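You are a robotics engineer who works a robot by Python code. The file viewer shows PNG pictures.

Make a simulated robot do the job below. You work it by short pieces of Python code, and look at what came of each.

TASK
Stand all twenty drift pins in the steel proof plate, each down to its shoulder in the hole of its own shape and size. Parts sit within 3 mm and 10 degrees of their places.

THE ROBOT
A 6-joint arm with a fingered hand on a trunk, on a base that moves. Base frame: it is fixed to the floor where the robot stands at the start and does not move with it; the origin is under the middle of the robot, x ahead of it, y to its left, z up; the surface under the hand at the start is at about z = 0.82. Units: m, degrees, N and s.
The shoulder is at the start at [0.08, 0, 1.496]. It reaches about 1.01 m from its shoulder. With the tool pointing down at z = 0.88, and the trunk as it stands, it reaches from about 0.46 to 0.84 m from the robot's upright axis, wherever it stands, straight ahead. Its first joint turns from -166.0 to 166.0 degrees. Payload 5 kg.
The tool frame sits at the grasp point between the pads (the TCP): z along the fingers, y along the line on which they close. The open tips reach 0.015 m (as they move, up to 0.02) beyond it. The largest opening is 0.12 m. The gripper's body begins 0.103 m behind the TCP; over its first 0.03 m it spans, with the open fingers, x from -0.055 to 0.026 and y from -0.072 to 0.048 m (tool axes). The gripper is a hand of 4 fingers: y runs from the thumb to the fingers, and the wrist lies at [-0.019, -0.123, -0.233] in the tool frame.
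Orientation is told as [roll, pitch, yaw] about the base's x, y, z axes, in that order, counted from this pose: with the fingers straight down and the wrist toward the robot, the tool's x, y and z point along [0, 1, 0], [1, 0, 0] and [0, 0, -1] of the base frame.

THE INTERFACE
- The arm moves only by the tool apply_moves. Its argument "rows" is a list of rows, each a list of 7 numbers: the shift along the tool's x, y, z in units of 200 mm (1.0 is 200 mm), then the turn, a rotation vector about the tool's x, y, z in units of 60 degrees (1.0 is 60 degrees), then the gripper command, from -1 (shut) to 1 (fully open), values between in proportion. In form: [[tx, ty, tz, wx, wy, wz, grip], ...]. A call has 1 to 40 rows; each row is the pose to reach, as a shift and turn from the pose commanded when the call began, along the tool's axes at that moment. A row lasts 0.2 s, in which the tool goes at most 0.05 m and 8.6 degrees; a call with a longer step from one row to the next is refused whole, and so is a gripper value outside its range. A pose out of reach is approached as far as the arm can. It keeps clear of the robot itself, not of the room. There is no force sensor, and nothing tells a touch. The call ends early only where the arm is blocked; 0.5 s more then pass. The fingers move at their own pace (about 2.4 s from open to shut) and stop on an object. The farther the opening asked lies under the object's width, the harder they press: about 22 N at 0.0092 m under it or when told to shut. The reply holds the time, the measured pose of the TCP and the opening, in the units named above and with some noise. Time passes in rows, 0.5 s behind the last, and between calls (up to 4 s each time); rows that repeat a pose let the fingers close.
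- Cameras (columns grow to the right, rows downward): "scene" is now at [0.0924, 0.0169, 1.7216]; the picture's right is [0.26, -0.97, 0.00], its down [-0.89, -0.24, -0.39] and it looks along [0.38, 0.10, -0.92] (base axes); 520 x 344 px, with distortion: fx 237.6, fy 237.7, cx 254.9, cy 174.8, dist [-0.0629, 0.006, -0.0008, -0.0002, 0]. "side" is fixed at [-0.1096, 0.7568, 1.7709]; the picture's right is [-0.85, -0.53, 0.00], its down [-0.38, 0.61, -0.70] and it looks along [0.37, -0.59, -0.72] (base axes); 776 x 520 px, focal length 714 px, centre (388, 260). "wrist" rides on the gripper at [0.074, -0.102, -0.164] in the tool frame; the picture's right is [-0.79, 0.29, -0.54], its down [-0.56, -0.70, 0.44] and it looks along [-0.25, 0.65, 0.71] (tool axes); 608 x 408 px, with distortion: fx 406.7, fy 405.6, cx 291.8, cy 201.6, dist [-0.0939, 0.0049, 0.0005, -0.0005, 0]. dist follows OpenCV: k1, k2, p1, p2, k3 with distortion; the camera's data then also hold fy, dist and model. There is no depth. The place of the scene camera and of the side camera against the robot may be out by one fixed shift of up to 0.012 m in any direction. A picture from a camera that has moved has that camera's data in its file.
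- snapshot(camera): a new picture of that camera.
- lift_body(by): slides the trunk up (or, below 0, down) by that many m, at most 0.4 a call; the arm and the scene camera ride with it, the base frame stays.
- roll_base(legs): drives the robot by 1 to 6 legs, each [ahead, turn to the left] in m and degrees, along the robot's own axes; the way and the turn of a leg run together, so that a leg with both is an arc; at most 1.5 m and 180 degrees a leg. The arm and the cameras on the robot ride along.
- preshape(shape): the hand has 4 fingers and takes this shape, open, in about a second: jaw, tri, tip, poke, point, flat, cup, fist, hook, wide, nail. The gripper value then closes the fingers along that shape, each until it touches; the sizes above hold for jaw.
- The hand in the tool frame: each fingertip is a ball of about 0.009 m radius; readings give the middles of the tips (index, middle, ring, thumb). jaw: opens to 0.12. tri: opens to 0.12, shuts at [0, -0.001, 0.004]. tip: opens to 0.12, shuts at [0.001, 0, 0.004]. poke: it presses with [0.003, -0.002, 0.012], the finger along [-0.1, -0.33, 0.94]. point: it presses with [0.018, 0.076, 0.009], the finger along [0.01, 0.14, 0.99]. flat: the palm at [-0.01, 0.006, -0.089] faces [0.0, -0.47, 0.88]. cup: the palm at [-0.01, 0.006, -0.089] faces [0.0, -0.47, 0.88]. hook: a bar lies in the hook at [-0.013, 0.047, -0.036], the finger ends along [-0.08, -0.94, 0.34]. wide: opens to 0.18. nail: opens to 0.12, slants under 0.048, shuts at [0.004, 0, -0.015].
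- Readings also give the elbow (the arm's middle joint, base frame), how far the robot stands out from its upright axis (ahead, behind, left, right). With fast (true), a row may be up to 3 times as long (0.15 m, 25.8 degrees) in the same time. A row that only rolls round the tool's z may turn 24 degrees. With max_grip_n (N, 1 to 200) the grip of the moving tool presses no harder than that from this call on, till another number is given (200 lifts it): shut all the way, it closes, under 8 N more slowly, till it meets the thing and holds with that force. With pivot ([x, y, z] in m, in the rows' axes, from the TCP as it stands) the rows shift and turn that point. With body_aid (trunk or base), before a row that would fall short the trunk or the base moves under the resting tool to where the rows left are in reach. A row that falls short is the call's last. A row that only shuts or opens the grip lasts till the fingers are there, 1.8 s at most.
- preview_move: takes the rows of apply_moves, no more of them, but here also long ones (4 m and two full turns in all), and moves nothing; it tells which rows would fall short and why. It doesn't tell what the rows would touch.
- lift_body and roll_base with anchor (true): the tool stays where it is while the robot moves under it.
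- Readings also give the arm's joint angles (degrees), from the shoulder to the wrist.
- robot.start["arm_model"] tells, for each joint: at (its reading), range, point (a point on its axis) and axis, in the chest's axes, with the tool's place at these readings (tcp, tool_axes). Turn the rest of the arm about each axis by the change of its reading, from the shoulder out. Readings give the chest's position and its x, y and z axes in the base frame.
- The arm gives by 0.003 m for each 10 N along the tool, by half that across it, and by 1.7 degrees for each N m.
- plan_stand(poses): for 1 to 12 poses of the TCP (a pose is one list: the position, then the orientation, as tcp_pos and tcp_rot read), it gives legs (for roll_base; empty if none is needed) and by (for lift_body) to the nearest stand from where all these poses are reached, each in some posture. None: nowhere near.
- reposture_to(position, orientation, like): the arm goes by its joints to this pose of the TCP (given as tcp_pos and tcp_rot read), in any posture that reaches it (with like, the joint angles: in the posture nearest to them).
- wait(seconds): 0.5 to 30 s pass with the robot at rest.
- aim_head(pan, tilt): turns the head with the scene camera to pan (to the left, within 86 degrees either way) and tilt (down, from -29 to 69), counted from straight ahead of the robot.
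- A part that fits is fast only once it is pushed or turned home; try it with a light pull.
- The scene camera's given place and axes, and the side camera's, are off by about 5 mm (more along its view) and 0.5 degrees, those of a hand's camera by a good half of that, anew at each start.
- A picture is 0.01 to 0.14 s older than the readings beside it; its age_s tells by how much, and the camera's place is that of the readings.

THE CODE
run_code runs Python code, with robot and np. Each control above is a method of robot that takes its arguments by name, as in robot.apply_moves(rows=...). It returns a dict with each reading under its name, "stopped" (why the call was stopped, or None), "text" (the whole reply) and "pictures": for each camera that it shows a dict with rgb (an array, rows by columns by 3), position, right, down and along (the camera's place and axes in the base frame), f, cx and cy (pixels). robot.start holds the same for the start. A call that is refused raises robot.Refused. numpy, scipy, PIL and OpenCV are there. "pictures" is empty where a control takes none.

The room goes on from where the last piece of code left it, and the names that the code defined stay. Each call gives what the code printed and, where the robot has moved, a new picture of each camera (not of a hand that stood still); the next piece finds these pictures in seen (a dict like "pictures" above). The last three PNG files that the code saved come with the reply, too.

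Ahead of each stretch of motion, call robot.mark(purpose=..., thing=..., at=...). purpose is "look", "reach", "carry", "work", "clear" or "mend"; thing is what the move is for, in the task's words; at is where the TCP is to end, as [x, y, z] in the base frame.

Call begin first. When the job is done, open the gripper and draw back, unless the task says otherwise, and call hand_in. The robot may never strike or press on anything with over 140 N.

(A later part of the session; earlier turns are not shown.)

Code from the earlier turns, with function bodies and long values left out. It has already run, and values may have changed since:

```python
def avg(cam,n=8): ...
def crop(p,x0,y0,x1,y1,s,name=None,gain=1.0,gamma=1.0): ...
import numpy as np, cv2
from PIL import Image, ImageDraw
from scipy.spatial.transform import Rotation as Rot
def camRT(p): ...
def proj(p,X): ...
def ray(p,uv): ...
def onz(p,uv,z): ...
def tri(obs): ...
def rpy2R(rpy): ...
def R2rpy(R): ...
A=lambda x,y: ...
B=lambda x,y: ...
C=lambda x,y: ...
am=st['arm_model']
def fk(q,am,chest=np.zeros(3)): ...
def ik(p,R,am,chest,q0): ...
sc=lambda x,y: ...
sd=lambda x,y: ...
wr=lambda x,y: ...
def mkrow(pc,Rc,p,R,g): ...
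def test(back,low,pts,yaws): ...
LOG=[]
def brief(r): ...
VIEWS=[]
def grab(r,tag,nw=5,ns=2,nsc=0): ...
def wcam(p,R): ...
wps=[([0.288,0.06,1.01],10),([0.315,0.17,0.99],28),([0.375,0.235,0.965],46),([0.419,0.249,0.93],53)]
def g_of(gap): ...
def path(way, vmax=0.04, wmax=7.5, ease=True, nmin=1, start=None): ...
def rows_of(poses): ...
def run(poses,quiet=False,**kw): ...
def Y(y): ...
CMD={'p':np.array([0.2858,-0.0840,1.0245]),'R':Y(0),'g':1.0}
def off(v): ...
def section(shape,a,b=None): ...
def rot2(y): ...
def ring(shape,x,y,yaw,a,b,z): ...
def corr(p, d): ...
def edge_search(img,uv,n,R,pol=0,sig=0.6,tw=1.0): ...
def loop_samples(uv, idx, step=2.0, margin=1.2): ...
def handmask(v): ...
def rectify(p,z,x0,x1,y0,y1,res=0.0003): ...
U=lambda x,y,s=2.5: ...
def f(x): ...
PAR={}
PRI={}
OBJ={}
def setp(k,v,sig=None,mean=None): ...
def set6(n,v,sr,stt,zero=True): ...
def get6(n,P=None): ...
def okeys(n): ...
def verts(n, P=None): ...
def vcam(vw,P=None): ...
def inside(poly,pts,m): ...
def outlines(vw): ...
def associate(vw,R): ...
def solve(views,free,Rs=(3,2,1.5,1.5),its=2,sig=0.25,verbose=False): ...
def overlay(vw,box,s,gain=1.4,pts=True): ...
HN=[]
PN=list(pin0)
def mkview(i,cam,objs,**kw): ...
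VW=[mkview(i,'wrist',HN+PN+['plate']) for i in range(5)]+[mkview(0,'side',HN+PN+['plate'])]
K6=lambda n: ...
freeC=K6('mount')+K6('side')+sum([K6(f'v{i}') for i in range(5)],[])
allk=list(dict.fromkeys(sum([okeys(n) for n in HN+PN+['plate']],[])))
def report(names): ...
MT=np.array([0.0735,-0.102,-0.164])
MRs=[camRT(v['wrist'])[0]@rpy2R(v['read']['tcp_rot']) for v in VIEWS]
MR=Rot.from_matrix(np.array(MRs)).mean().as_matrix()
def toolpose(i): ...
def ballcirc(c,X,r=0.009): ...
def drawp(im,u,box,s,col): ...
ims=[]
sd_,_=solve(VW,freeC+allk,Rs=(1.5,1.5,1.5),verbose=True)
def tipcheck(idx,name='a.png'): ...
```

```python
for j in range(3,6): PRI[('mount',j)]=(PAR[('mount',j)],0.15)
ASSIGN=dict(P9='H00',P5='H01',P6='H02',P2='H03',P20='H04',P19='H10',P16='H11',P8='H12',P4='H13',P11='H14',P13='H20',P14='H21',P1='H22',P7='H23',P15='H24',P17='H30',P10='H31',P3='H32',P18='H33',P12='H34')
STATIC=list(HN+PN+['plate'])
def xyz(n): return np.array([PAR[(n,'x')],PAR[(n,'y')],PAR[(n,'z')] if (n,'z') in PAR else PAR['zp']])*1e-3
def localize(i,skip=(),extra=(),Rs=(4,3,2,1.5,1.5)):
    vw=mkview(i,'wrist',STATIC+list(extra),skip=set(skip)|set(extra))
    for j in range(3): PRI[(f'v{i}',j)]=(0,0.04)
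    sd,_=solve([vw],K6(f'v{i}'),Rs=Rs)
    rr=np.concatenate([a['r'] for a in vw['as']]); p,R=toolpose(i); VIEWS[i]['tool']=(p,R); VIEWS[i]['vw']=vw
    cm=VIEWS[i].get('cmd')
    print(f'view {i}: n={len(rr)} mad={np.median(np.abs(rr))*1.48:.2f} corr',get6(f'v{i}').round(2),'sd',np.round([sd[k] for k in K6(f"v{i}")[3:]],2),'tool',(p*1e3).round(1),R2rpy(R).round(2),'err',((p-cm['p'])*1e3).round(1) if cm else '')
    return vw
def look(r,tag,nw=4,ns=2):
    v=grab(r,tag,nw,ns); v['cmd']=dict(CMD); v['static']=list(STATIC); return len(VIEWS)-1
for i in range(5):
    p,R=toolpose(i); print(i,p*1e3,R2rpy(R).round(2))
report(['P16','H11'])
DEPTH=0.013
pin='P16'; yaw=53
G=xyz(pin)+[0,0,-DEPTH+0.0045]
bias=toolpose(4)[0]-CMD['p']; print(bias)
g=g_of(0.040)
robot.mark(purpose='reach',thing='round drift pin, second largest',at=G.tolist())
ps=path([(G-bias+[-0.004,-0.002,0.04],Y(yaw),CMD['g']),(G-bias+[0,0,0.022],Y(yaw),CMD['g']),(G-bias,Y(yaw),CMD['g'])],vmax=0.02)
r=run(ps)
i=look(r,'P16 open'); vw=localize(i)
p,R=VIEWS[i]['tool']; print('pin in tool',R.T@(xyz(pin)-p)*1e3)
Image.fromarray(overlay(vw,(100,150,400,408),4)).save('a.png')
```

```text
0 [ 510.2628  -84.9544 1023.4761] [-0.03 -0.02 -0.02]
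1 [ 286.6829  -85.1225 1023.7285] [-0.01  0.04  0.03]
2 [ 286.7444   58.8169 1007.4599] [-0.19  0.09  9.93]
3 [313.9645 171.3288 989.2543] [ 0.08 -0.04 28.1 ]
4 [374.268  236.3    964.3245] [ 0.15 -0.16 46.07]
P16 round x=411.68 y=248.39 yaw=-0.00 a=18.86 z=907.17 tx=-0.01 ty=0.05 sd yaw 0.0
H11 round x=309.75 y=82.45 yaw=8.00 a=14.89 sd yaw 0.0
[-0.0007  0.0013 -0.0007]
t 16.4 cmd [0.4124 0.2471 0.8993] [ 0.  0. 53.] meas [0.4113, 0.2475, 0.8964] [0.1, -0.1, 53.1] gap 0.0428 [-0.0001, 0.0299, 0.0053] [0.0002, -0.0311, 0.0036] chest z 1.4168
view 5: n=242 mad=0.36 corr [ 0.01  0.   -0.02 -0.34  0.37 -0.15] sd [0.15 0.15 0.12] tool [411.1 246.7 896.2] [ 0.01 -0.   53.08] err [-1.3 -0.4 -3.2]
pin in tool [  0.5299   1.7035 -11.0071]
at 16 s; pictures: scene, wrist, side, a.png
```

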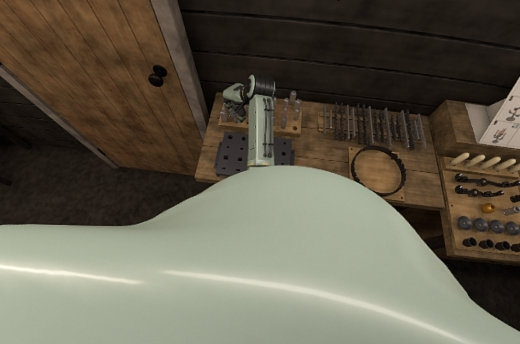

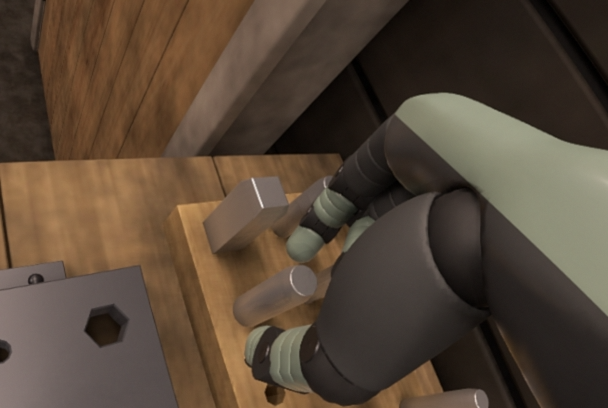

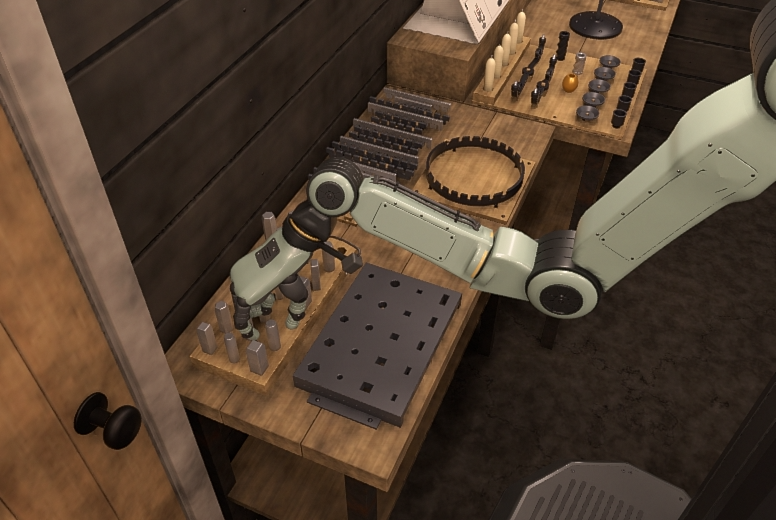

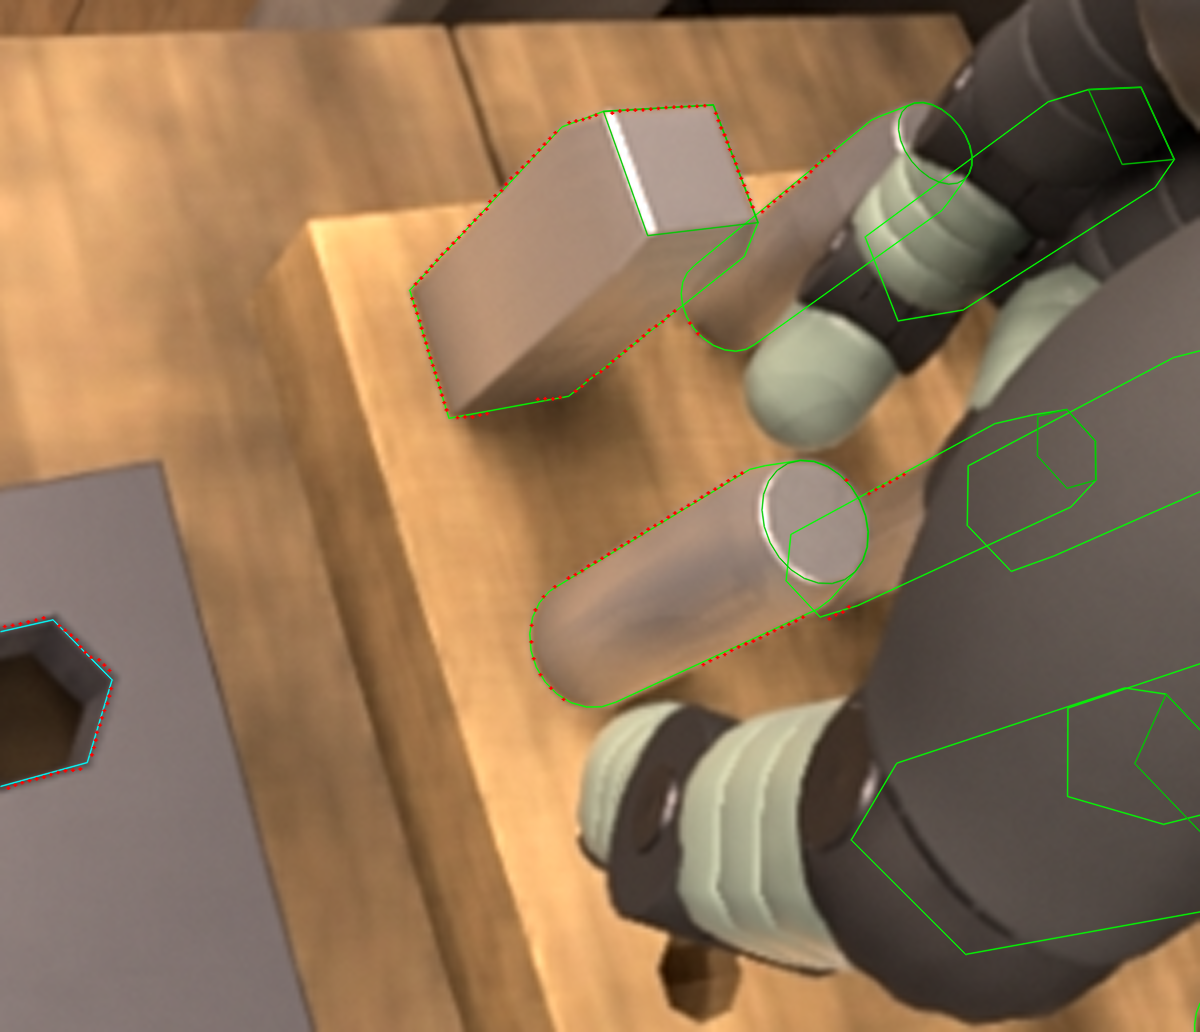

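```python
i2=look(r,'P16 open again'); vw=localize(i2)
print(VIEWS[i2]['wrist']['position'],VIEWS[i]['wrist']['position'])
c=VIEWS[i2]['wrist']; 
a=crop(c,75,295,135,355,14,None,2.0); b=overlay(vw,(75,295,135,355),14,2.0)
Image.fromarray(np.hstack([a,b])).save('a.png')
print(c['rgb'][326,78:135].mean(-1).round(0)); print(c['rgb'][298:352,105].mean(-1).round(0))
for L_ in LOG[3:]: print(L_['cmd']['p'],L_['tcp_pos'],L_['joint angles'],L_['chest position'],L_['robot x, y, heading'])
```

```text
view 6: n=242 mad=0.37 corr [ 0.01  0.   -0.02 -0.34  0.38 -0.12] sd [0.15 0.15 0.12] tool [411.1 246.7 896.1] [ 0.01 -0.01 53.07] err [-1.3 -0.4 -3.2]
[0.2914 0.2096 1.0604] [0.2914 0.2096 1.0604]
[101. 100. 100.  99.  99. 101.  96.  60.  33.  20.  15.  16.  17.  18.  20.  22.  23.  24.  24.  26.  26.  26.  26.  26.  26.  26.  27.  27.  27.  27.  27.
  26.  26.  25.  24.  22.  21.  19.  17.  16.  15.  15.  24.  39.  50.  53.  53.  57.  68.  77.  85.  88.  88.  88.  88.  87.  87.]
[93. 93. 93. 94. 94. 94. 92. 77. 56. 45. 39. 39. 40. 41. 38. 29. 20. 20. 20. 21. 22. 23. 23. 25. 25. 26. 27. 27. 27. 27. 26. 26. 26. 28. 29. 30. 30. 31. 32.
 33. 33. 34. 35. 35. 34. 35. 41. 59. 76. 89. 91. 90. 92. 92.]
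[0.288 0.06  1.01 ] [0.2864, 0.0601, 1.0073] [-3.6, 2.7, 0.0, 135.5, 3.7, -101.5, -4.5] [-0.2225, 0.0006, 1.4168] [-0.2269, -0.0023, -0.0]
[0.315 0.17  0.99 ] [0.3137, 0.1728, 0.9895] [-15.0, 8.0, 0.0, 124.8, 8.0, -96.4, -9.6] [-0.2223, 0.0006, 1.4168] [-0.2269, -0.0023, -0.0]
[0.375 0.235 0.965] [0.3751, 0.2366, 0.965] [-16.6, 17.7, 0.0, 105.7, 17.3, -90.0, -24.1] [-0.2225, 0.0005, 1.4168] [-0.227, -0.0023, -0.0]
[0.4124 0.2471 0.8993] [0.4113, 0.2475, 0.8964] [-15.3, 20.9, 0.0, 88.8, 22.1, -79.6, -35.9] [-0.2225, 0.0007, 1.4168] [-0.2269, -0.0023, -0.0]
at 16 s; pictures: a.png
```

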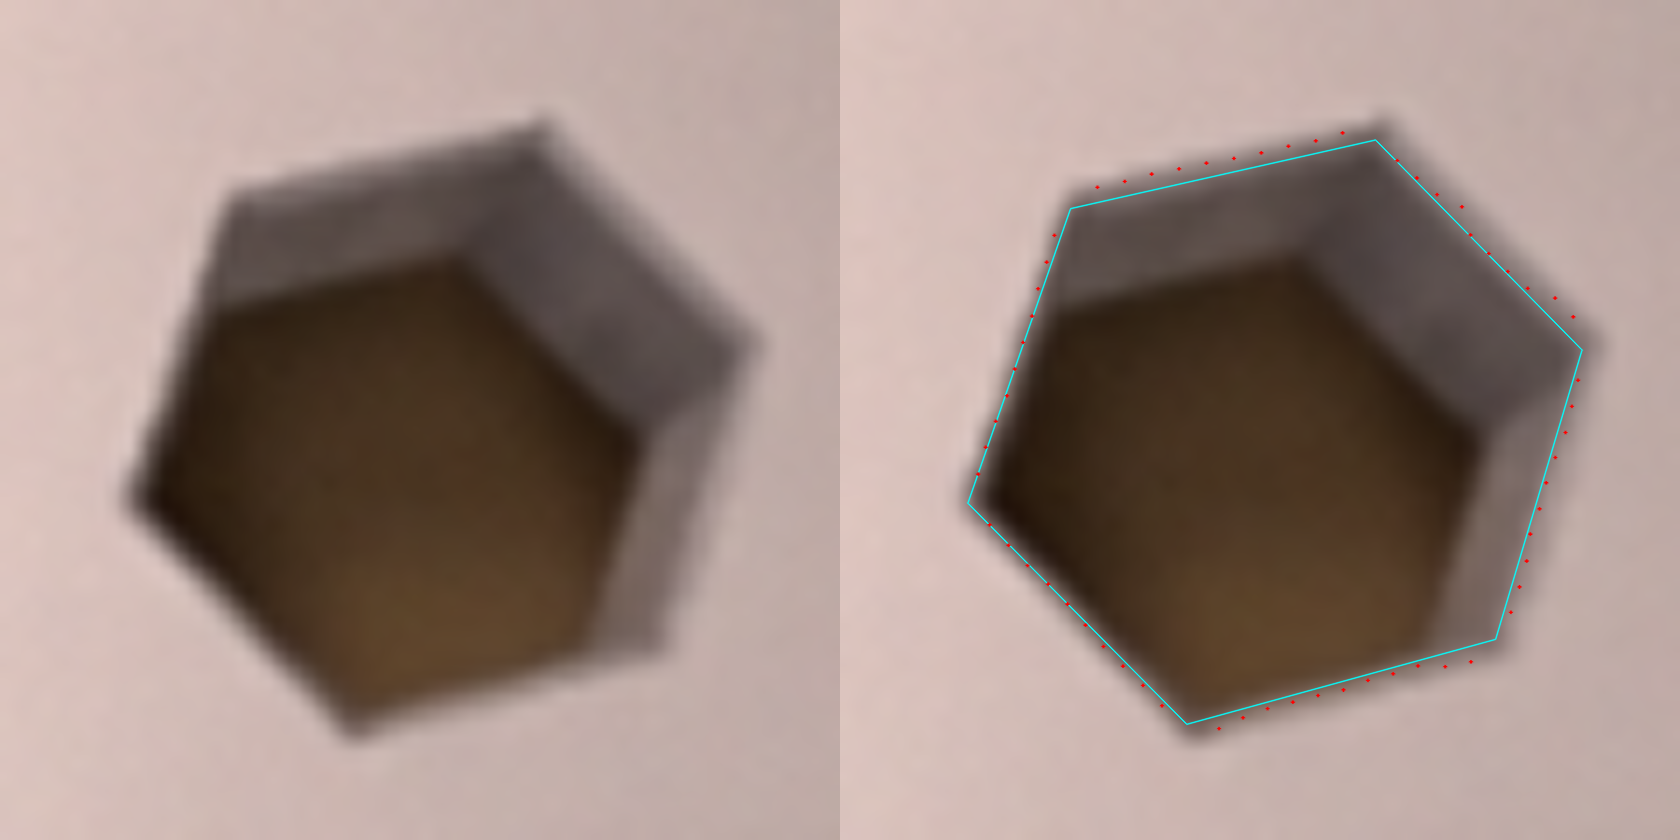

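```python
p,R=VIEWS[i2]['tool']; e=R.T@(xyz(pin)-p); d=R@np.array([e[0]-0.0002,e[1]+0.0005,0])
tgt=CMD['p']+d+[0,0,0.001]
r=run([(tgt,CMD['R'],CMD['g']),(tgt,CMD['R'],-1),(tgt,CMD['R'],-1)],max_grip_n=12)
i=look(r,'P16 closed'); vw=localize(i,skip=[pin])
p,R=VIEWS[i]['tool']; print('pin in tool',R.T@(xyz(pin)-p)*1e3)
Image.fromarray(overlay(vw,(180,170,380,400),5)).save('a.png')
sv=mkview(i,'side',STATIC); Image.fromarray(overlay(sv,(220,270,330,380),9)).save('b.png')
```

```text
t 18.8 cmd [0.4135 0.249  0.9003] [ 0.  0. 53.] meas [0.4133, 0.2497, 0.8982] [0.1, -0.1, 53.1] gap 0.0156 [0.0015, 0.0139, 0.005] [-0.0003, -0.0184, 0.0018] chest z 1.4168
view 7: n=197 mad=0.29 corr [ 0.02  0.01 -0.03 -1.06  1.69  0.12] sd [0.15 0.15 0.12] tool [413.2 249.  897.8] [-0.01 -0.21 53.09] err [-0.3 -0.1 -2.6]
pin in tool [ 0.8557 -1.3472 -9.3865]
at 19 s; pictures: scene, wrist, side, a.png, b.png
```

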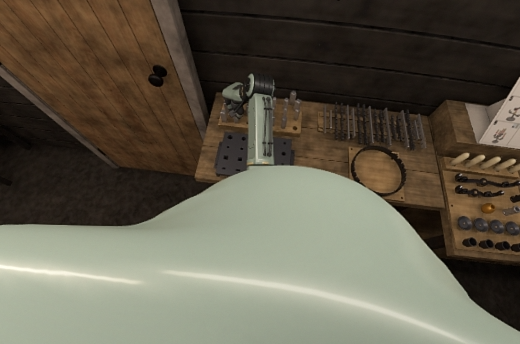

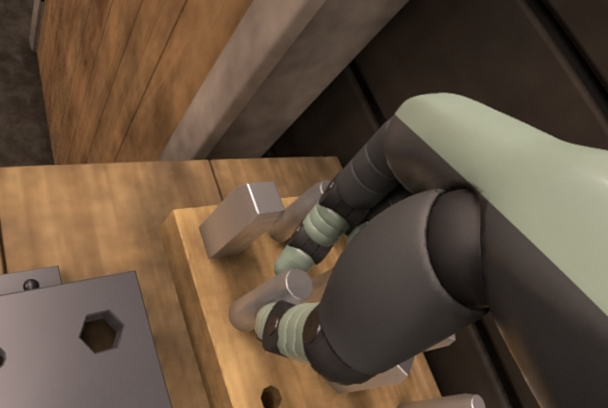

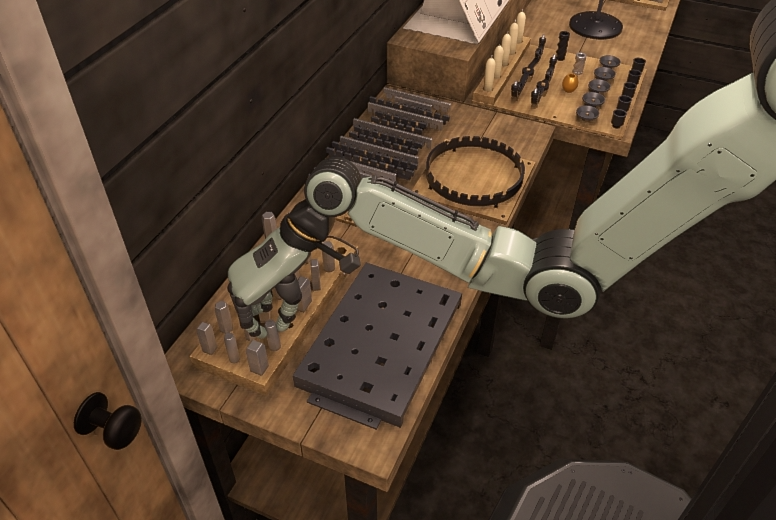

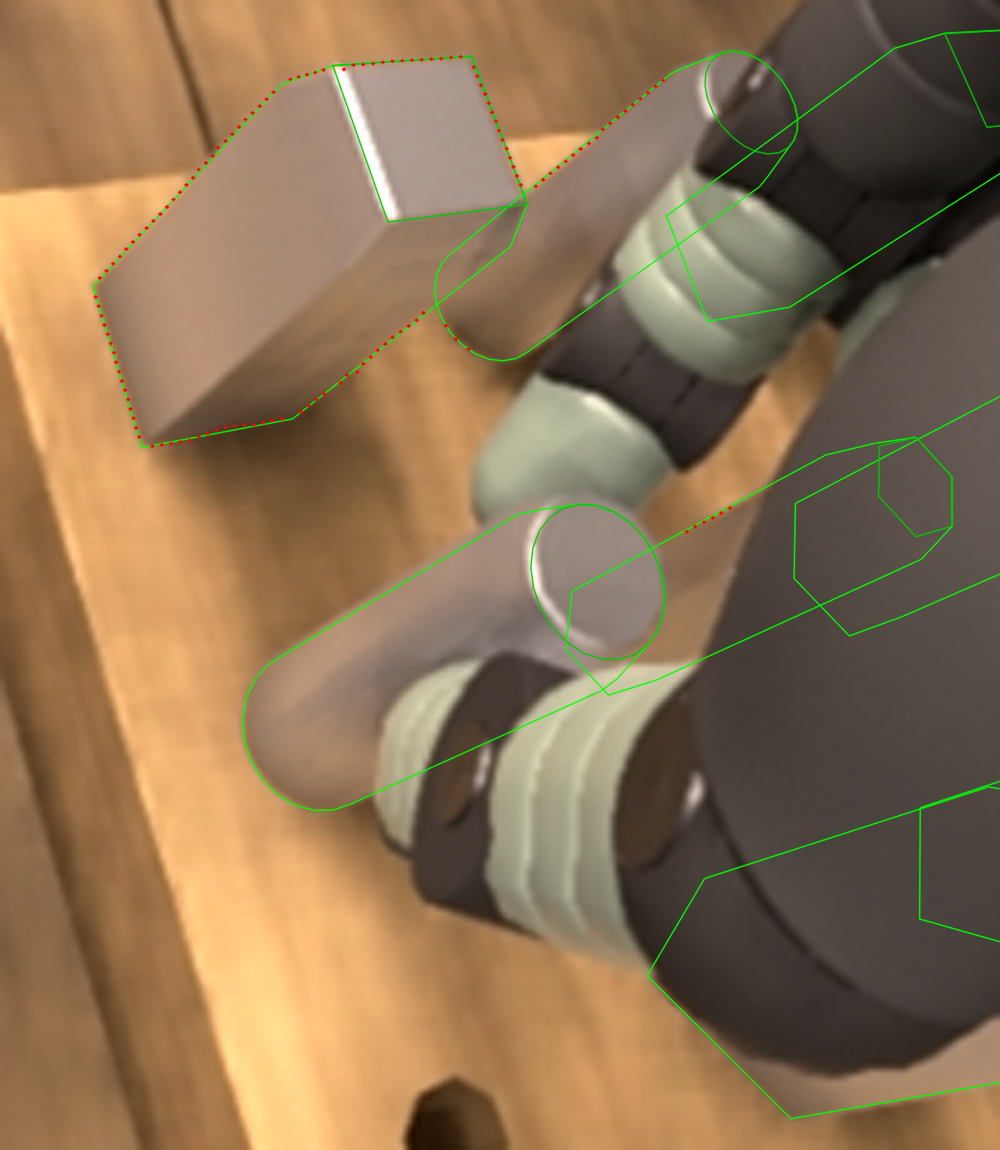

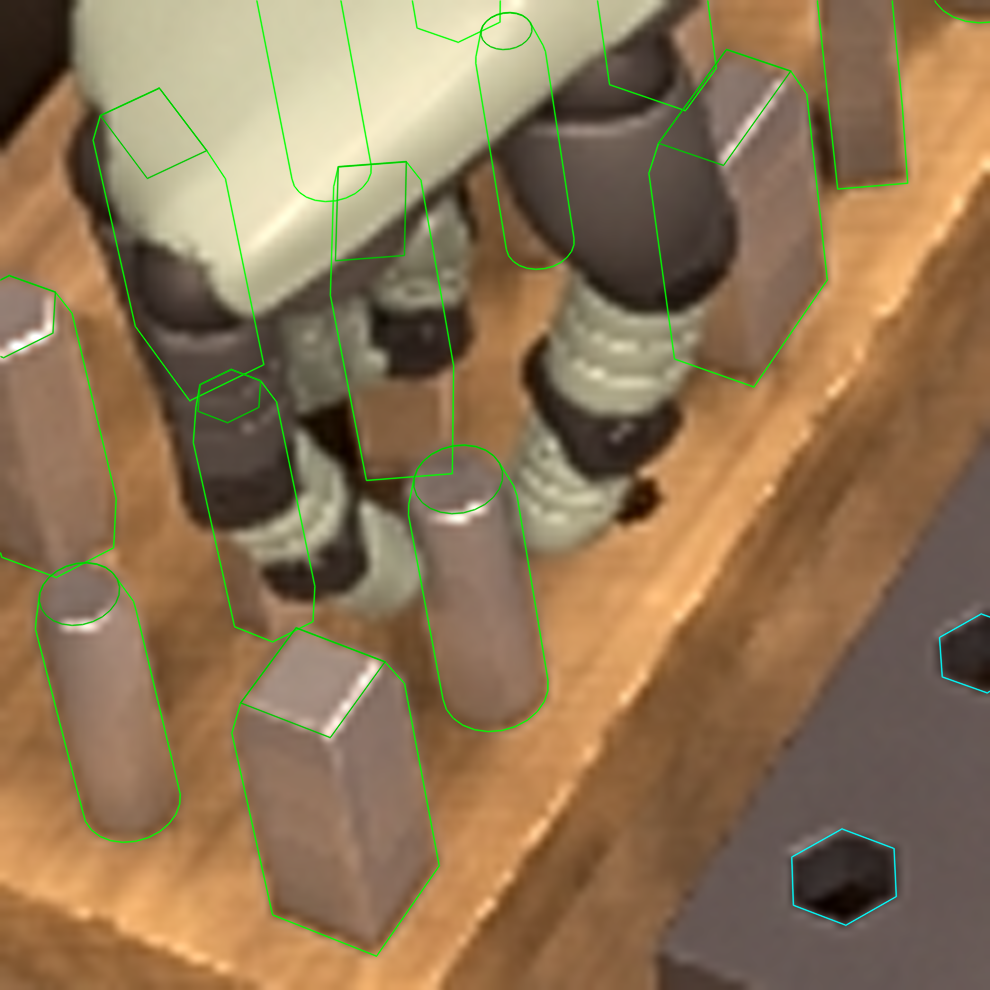

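```python
def line(p0,p1,R,g,step,R0_=None):
    n=max(1,int(np.ceil(np.linalg.norm(np.array(p1)-p0)/step-1e-6)))
    return [(np.array(p0)+(np.array(p1)-p0)*(k+1)/n,R,g) for k in range(n)]
hole=ASSIGN[pin]; STATIC.remove(pin)
p,R=VIEWS[i]['tool']; intool=R.T@(xyz(pin)-p)
Hh=xyz(hole); hov=Hh+[0,0,0.084+0.008]-Y(53)@intool-np.array([-0.0005,0,-0.002])
robot.mark(purpose='carry',thing='round drift pin, second largest, to its hole in the proof plate',at=(Hh+[0,0,0.05]).tolist())
c0=CMD['p'].copy()
ps=[(c0+[0,0,z],CMD['R'],-1) for z in (0.004,0.011,0.020,0.031)]
ps+=path([(c0+[-0.008,-0.008,0.048],Y(53),-1),(hov+[0.012,0.02,0.012],Y(53),-1),(hov,Y(53),-1)],vmax=0.035,start=ps[-1])
print(len(ps),robot.preview_move(rows=rows_of(ps))['text'])
r=run(ps)
i=look(r,'P16 hover',5,4); vw=localize(i,skip=[hole])
Image.fromarray(overlay(vw,(150,220,350,408),6,1.6,False)).save('a.png')
sv=mkview(i,'side',STATIC); Image.fromarray(overlay(sv,(330,215,430,325),10,1.8)).save('b.png')
```

```text
13 every row is in reach
fingertips at the last pose, as now bent (base frame): [[0.318, 0.095, 0.928], [0.317, 0.072, 0.997], [0.333, 0.057, 1.006], [0.301, 0.068, 0.93]]
t 21.9 cmd [0.3117 0.083  0.9342] [ 0.  0. 53.] meas [0.3126, 0.0838, 0.9324] [0.1, -0.1, 53.1] gap 0.0155 [0.0015, 0.0139, 0.005] [-0.0003, -0.0184, 0.0018] chest z 1.4168
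view 8: n=857 mad=0.30 corr [ 0.01  0.01 -0.01  1.14  1.41 -0.98] sd [0.13 0.15 0.08] tool [312.3  81.9 932.8] [ 0.15 -0.02 53.04] err [ 0.6 -1.1 -1.4]
at 22 s; pictures: scene, wrist, side, a.png, b.png
```

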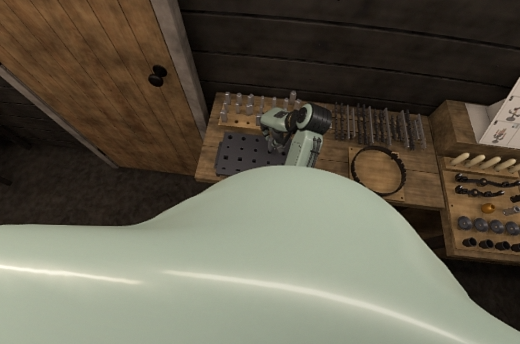

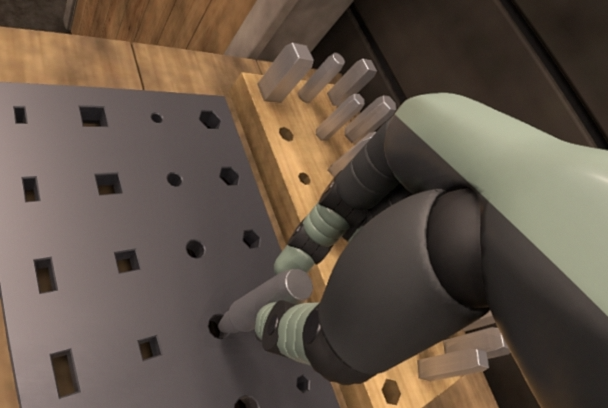

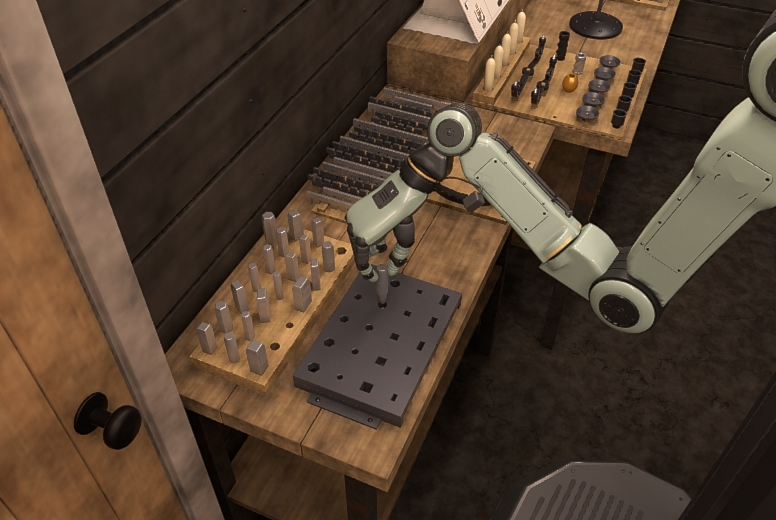

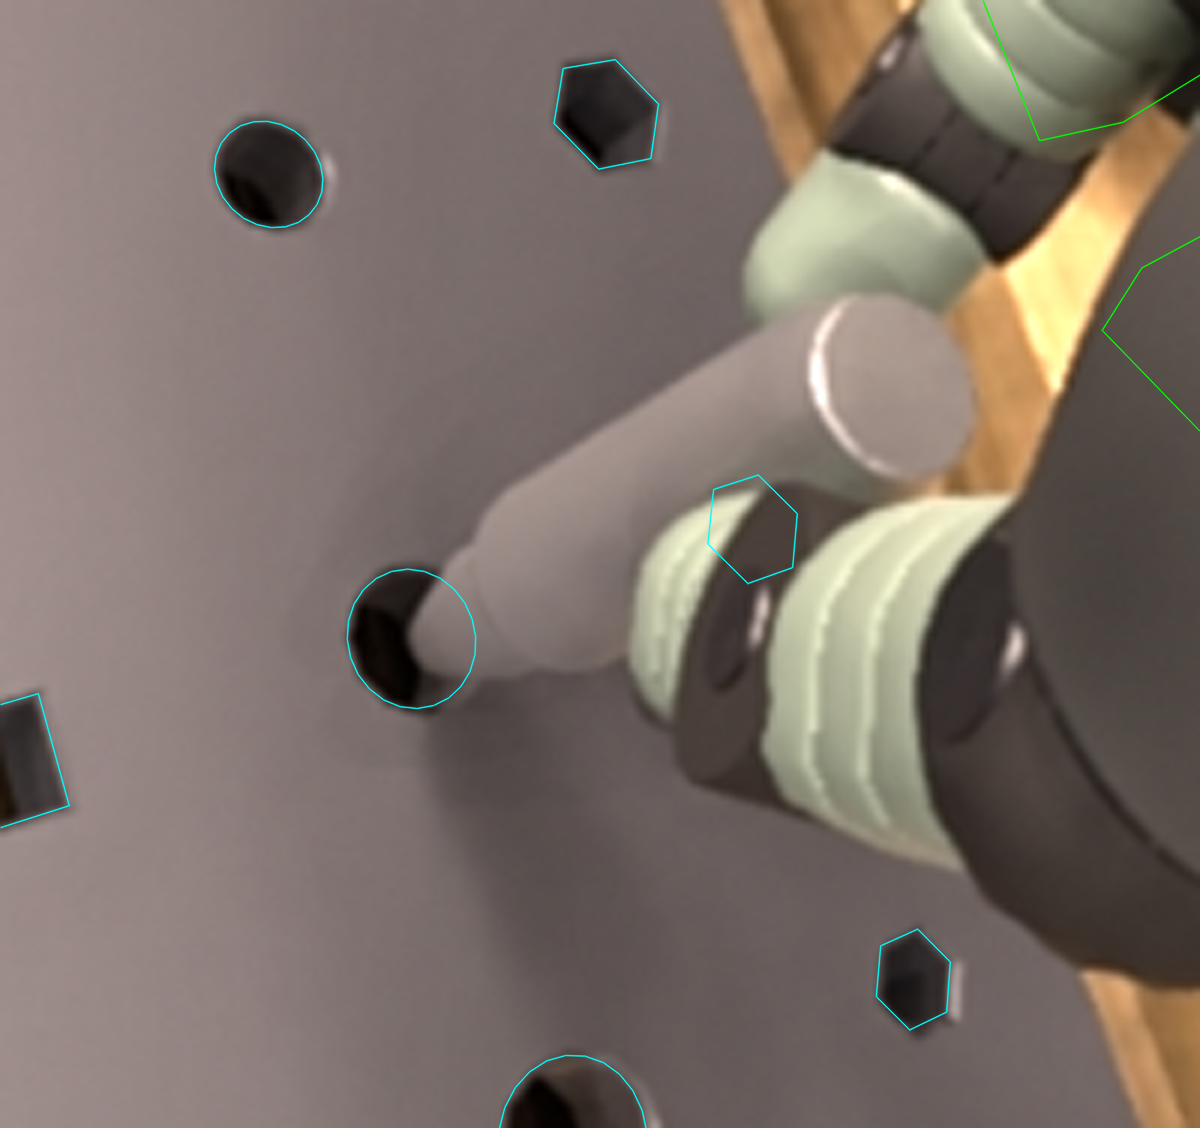

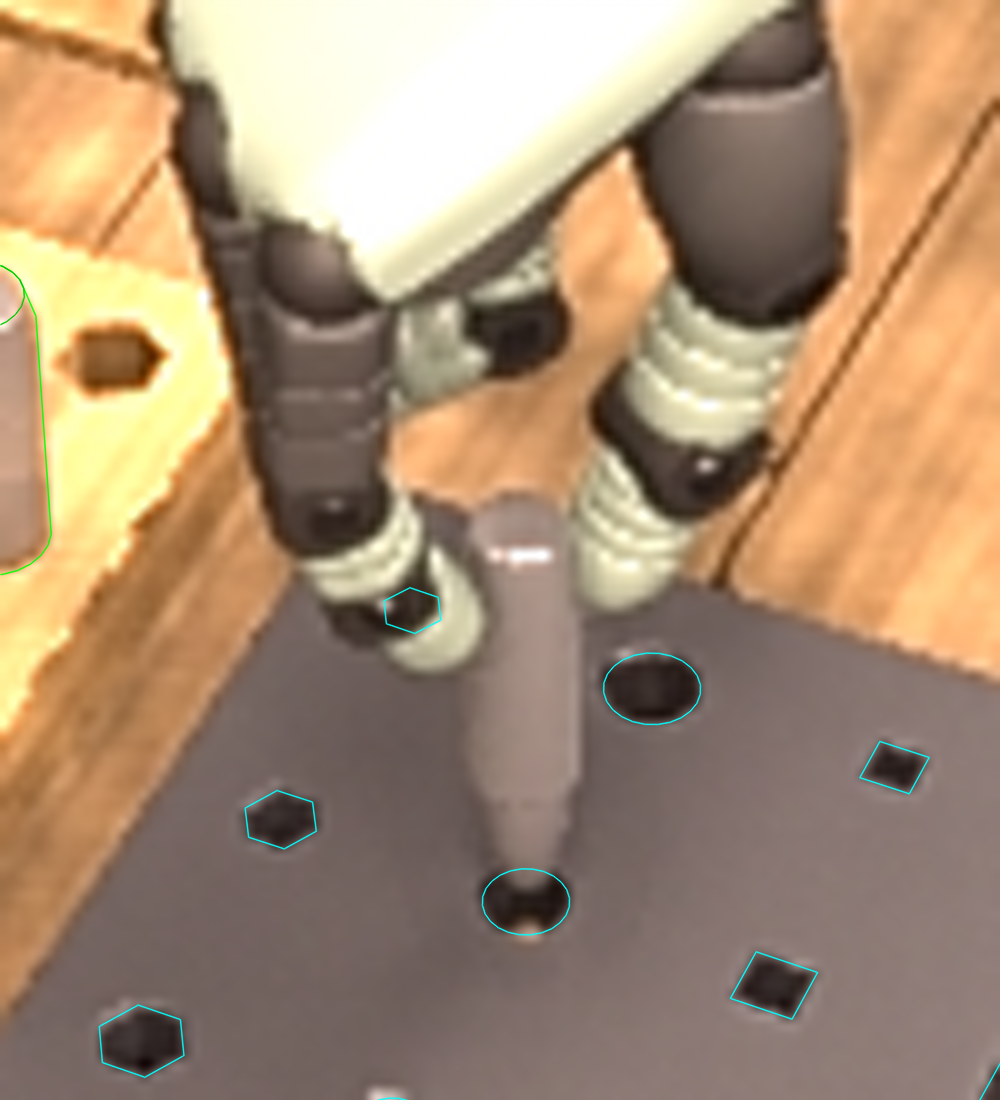

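```python
lib6=r'''
def hand_caps(ft):
    ft=np.array(ft); I,T=ft[0],ft[3]
    return [(I,I+[0,0.012,-0.008],0.0115),(I+[0,0.012,-0.008],np.array([0.006,0.043,-0.022]),0.013),(np.array([0.006,0.043,-0.022]),np.array([0.006,0.04,-0.075]),0.014),
      (T,T+[0,-0.012,-0.02],0.0125),(T+[0,-0.012,-0.02],np.array([0,-0.045,-0.055]),0.014),(np.array([0,-0.045,-0.055]),np.array([0,-0.045,-0.11]),0.022),
      (ft[1],np.array([-0.014,0.035,-0.04]),0.013),(ft[2],np.array([-0.036,0.035,-0.045]),0.013),
      (np.array([0.005,0.035,-0.085]),np.array([0.0,-0.05,-0.14]),0.024),(np.array([-0.035,0.035,-0.085]),np.array([-0.035,-0.05,-0.14]),0.024),
      (np.array([-0.015,-0.05,-0.14]),np.array([-0.019,-0.123,-0.233]),0.05),(np.array([0.074,-0.102,-0.164]),np.array([0.03,-0.11,-0.2]),0.022)]
def sidemask(i):
    v=VIEWS[i]; c=corr(v['side'],get6('side')); p,R=v['tool']; m=np.zeros((520,776),np.uint8); Rc,t=camRT(c)
    caps=[(p+R@a,p+R@b,r) for a,b,r in hand_caps(v['read']['fingertips'])]
    caps.append((p+R@np.array([-0.019,-0.123,-0.233]),np.array(v['read']['elbow']),0.07))
    for a,b,r in caps:
        for s in np.linspace(0,1,14):
            X=a*(1-s)+b*s; u=proj(c,X); cv2.circle(m,(int(u[0]*16),int(u[1]*16)),int(16*(c['f']*r/((X-t)@Rc[2])+0.3)),1,-1,8,4)
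    return m>0
def wristmask_closed(v):
    m=np.zeros((408,608),np.uint8)
    cv2.fillPoly(m,[np.array([[608,140],[560,130],[500,100],[450,85],[405,90],[388,108],[350,140],[335,240],[325,272],[316,300],[305,345],[300,408],[608,408]])],1)
    ft=np.array(v['read']['fingertips']); c=corr(wcam(np.zeros(3),np.eye(3)),get6('mount'))
    ui=proj(c,ft[0]); ut=proj(c,ft[3]); P=lambda a:tuple(int(round(x)) for x in a)
    cv2.line(m,P(ui),P(ui+[25,-30]),1,42); cv2.line(m,P(ui+[25,-32]),(385,150),1,58)
    cv2.line(m,P(ut+[-2,1]),P(ut+[4,10]),1,48); cv2.line(m,P(ut+[12,10]),(330,340),1,66)
    return m>0
def inhand(i,pin,guess,free_shape=(),Rs=(5,4,3,2,1.5,1.5),zsig=0.4,useside=True):
    # guess: top middle in the tool frame (m), yaw of the pin against the tool, lean (tool x,y) in degrees
    v=VIEWS[i]; p,R=v['tool']; n=f'{pin}@{i}'; OBJ[n]=dict(kind='pin',shape=OBJ[pin]['shape'],size=pin,shank=True,thr=1.5)
    X=(p+R@guess['top'])*1e3; ax=R@np.r_[np.tan(np.radians(guess.get('lean',[0,0]))),1]
    setp((n,'x'),X[0],2); setp((n,'y'),X[1],2); setp((n,'z'),X[2],zsig)
    setp((n,'yaw'),R2rpy(R)[2]+guess['yaw'],3 if OBJ[pin]['shape']!='round' else .01)
    setp((n,'tx'),np.degrees(np.arctan2(ax[0],-ax[2])),4); setp((n,'ty'),np.degrees(np.arctan2(ax[1],-ax[2])),4)
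    objs=[n]+[o for o in v['static'] if OBJ[o]['kind']=='pin']
    w=mkview(i,'wrist',objs,skip=set(objs[1:]),front=[n]); w['mask']=wristmask_closed(v)
    s=mkview(i,'side',objs,skip=set(objs[1:]),w=1.5); s['mask']=sidemask(i)
    sd,C=solve([w,s] if useside else [w],[(n,k) for k in('x','y','z','yaw','tx','ty')]+list(free_shape),Rs=Rs)
    V=verts(n); k=len(V)//6; top=V[:k].mean(0); tip=V[-k:].mean(0); a=R.T@(tip-top)
    out=dict(n=n,top=R.T@(top-p),tip=R.T@(tip-p),yaw=PAR[(n,'yaw')]-R2rpy(R)[2],lean=np.degrees(np.arctan2(a[:2],a[2])),tipw=tip,topw=top,views=(w,s),sd=sd)
    st_=[(sum(len(a['r']) for a in x.get('as',[])),np.median(np.abs(np.concatenate([a['r'] for a in x['as']])))*1.48 if x.get('as') else 0) for x in (w,s)]
    print(n,'top',(out['top']*1e3).round(2),'tip',(out['tip']*1e3).round(2),'lean',out['lean'].round(2),'yaw',round(out['yaw'],1),'world lean',round(PAR[(n,'tx')],2),round(PAR[(n,'ty')],2),'n,mad',np.round(st_,2).tolist(),'sd',np.round([sd[(n,k)] for k in('x','y','z','yaw','tx','ty')],2))
    return out
def show2(i,X,name,ww=None,ws=None,pts=True,extra=()):
    v=VIEWS[i]; ims=[]
    for vw,cam,h,s in ((ww,'wrist',66,5),(ws,'side',33,10)):
        if vw is None: vw=mkview(i,cam,list(v['static']))
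        vw=dict(vw); vw['objs']=list(dict.fromkeys(vw['objs']+list(v['static'])+list(extra)))
        u=proj(vcam(vw),X).astype(int); H_,W_=vw['cam']['rgb'].shape[:2]; u=np.clip(u,h,[W_-h,H_-h])
        ims.append(overlay(vw,(u[0]-h,u[1]-h,u[0]+h,u[1]+h),s,1.7,pts))
    im=np.hstack(ims)
    if name: Image.fromarray(im).save(name)
    return im
'''
open('lib6.py','w').write(lib6); exec(lib6)
setp('sh',2.4,1); setp('Ls',23,4); setp('sc',2,2); setp('sl',10,6)
g0=dict(top=intool+[0.0003,0.0005,0],yaw=0)
o7=None
ih=inhand(i,pin,g0,free_shape=['sh','Ls','sc','sl'],Rs=(5,5,4,3,2,1.5,1.5),zsig=1.0)
print({k:round(PAR[k],2) for k in('L','sh','Ls','sc','sl')},{k:round(ih['sd'][k],2) for k in('sh','Ls','sc','sl')},'tip-hole',(ih['tipw']-xyz(hole))*1e3)
Image.fromarray(overlay(ih['views'][0],(200,255,320,350),12,1.8)).save('a.png')
Image.fromarray(overlay(ih['views'][1],(360,255,405,315),20,1.8)).save('b.png')
a=VIEWS[i]['wrist']['rgb'].copy(); a[ih['views'][0]['mask']]*=[1,.5,.5]; b=VIEWS[i]['side']['rgb'].copy(); b[ih['views'][1]['mask']]*=[1,.5,.5]
Image.fromarray(np.hstack([crop({'rgb':a},200,190,400,390,4,None,1.5),crop({'rgb':b},330,200,450,320,800/120,None,1.5)])).save('c.png')
```

```text
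P16@8 top [ 1.47 -0.38 -9.67] tip [ 1.12 -2.25 77.1 ] lean [-0.23 -1.24] yaw 0.0 world lean -0.67 -1.02 n,mad [[57.0, 0.13], [46.0, 0.25]] sd [0.26 0.13 0.3  0.01 0.24 0.14]
{'L': np.float64(59.39), 'sh': np.float64(2.59), 'Ls': np.float64(27.41), 'sc': np.float64(3.26), 'sl': np.float64(13.55)} {'sh': np.float64(0.27), 'Ls': np.float64(0.71), 'sc': np.float64(0.38), 'sl': np.float64(1.49)} tip-hole [ 0.1885 -1.531   6.1287]
at 22 s; pictures: a.png, b.png, c.png
```

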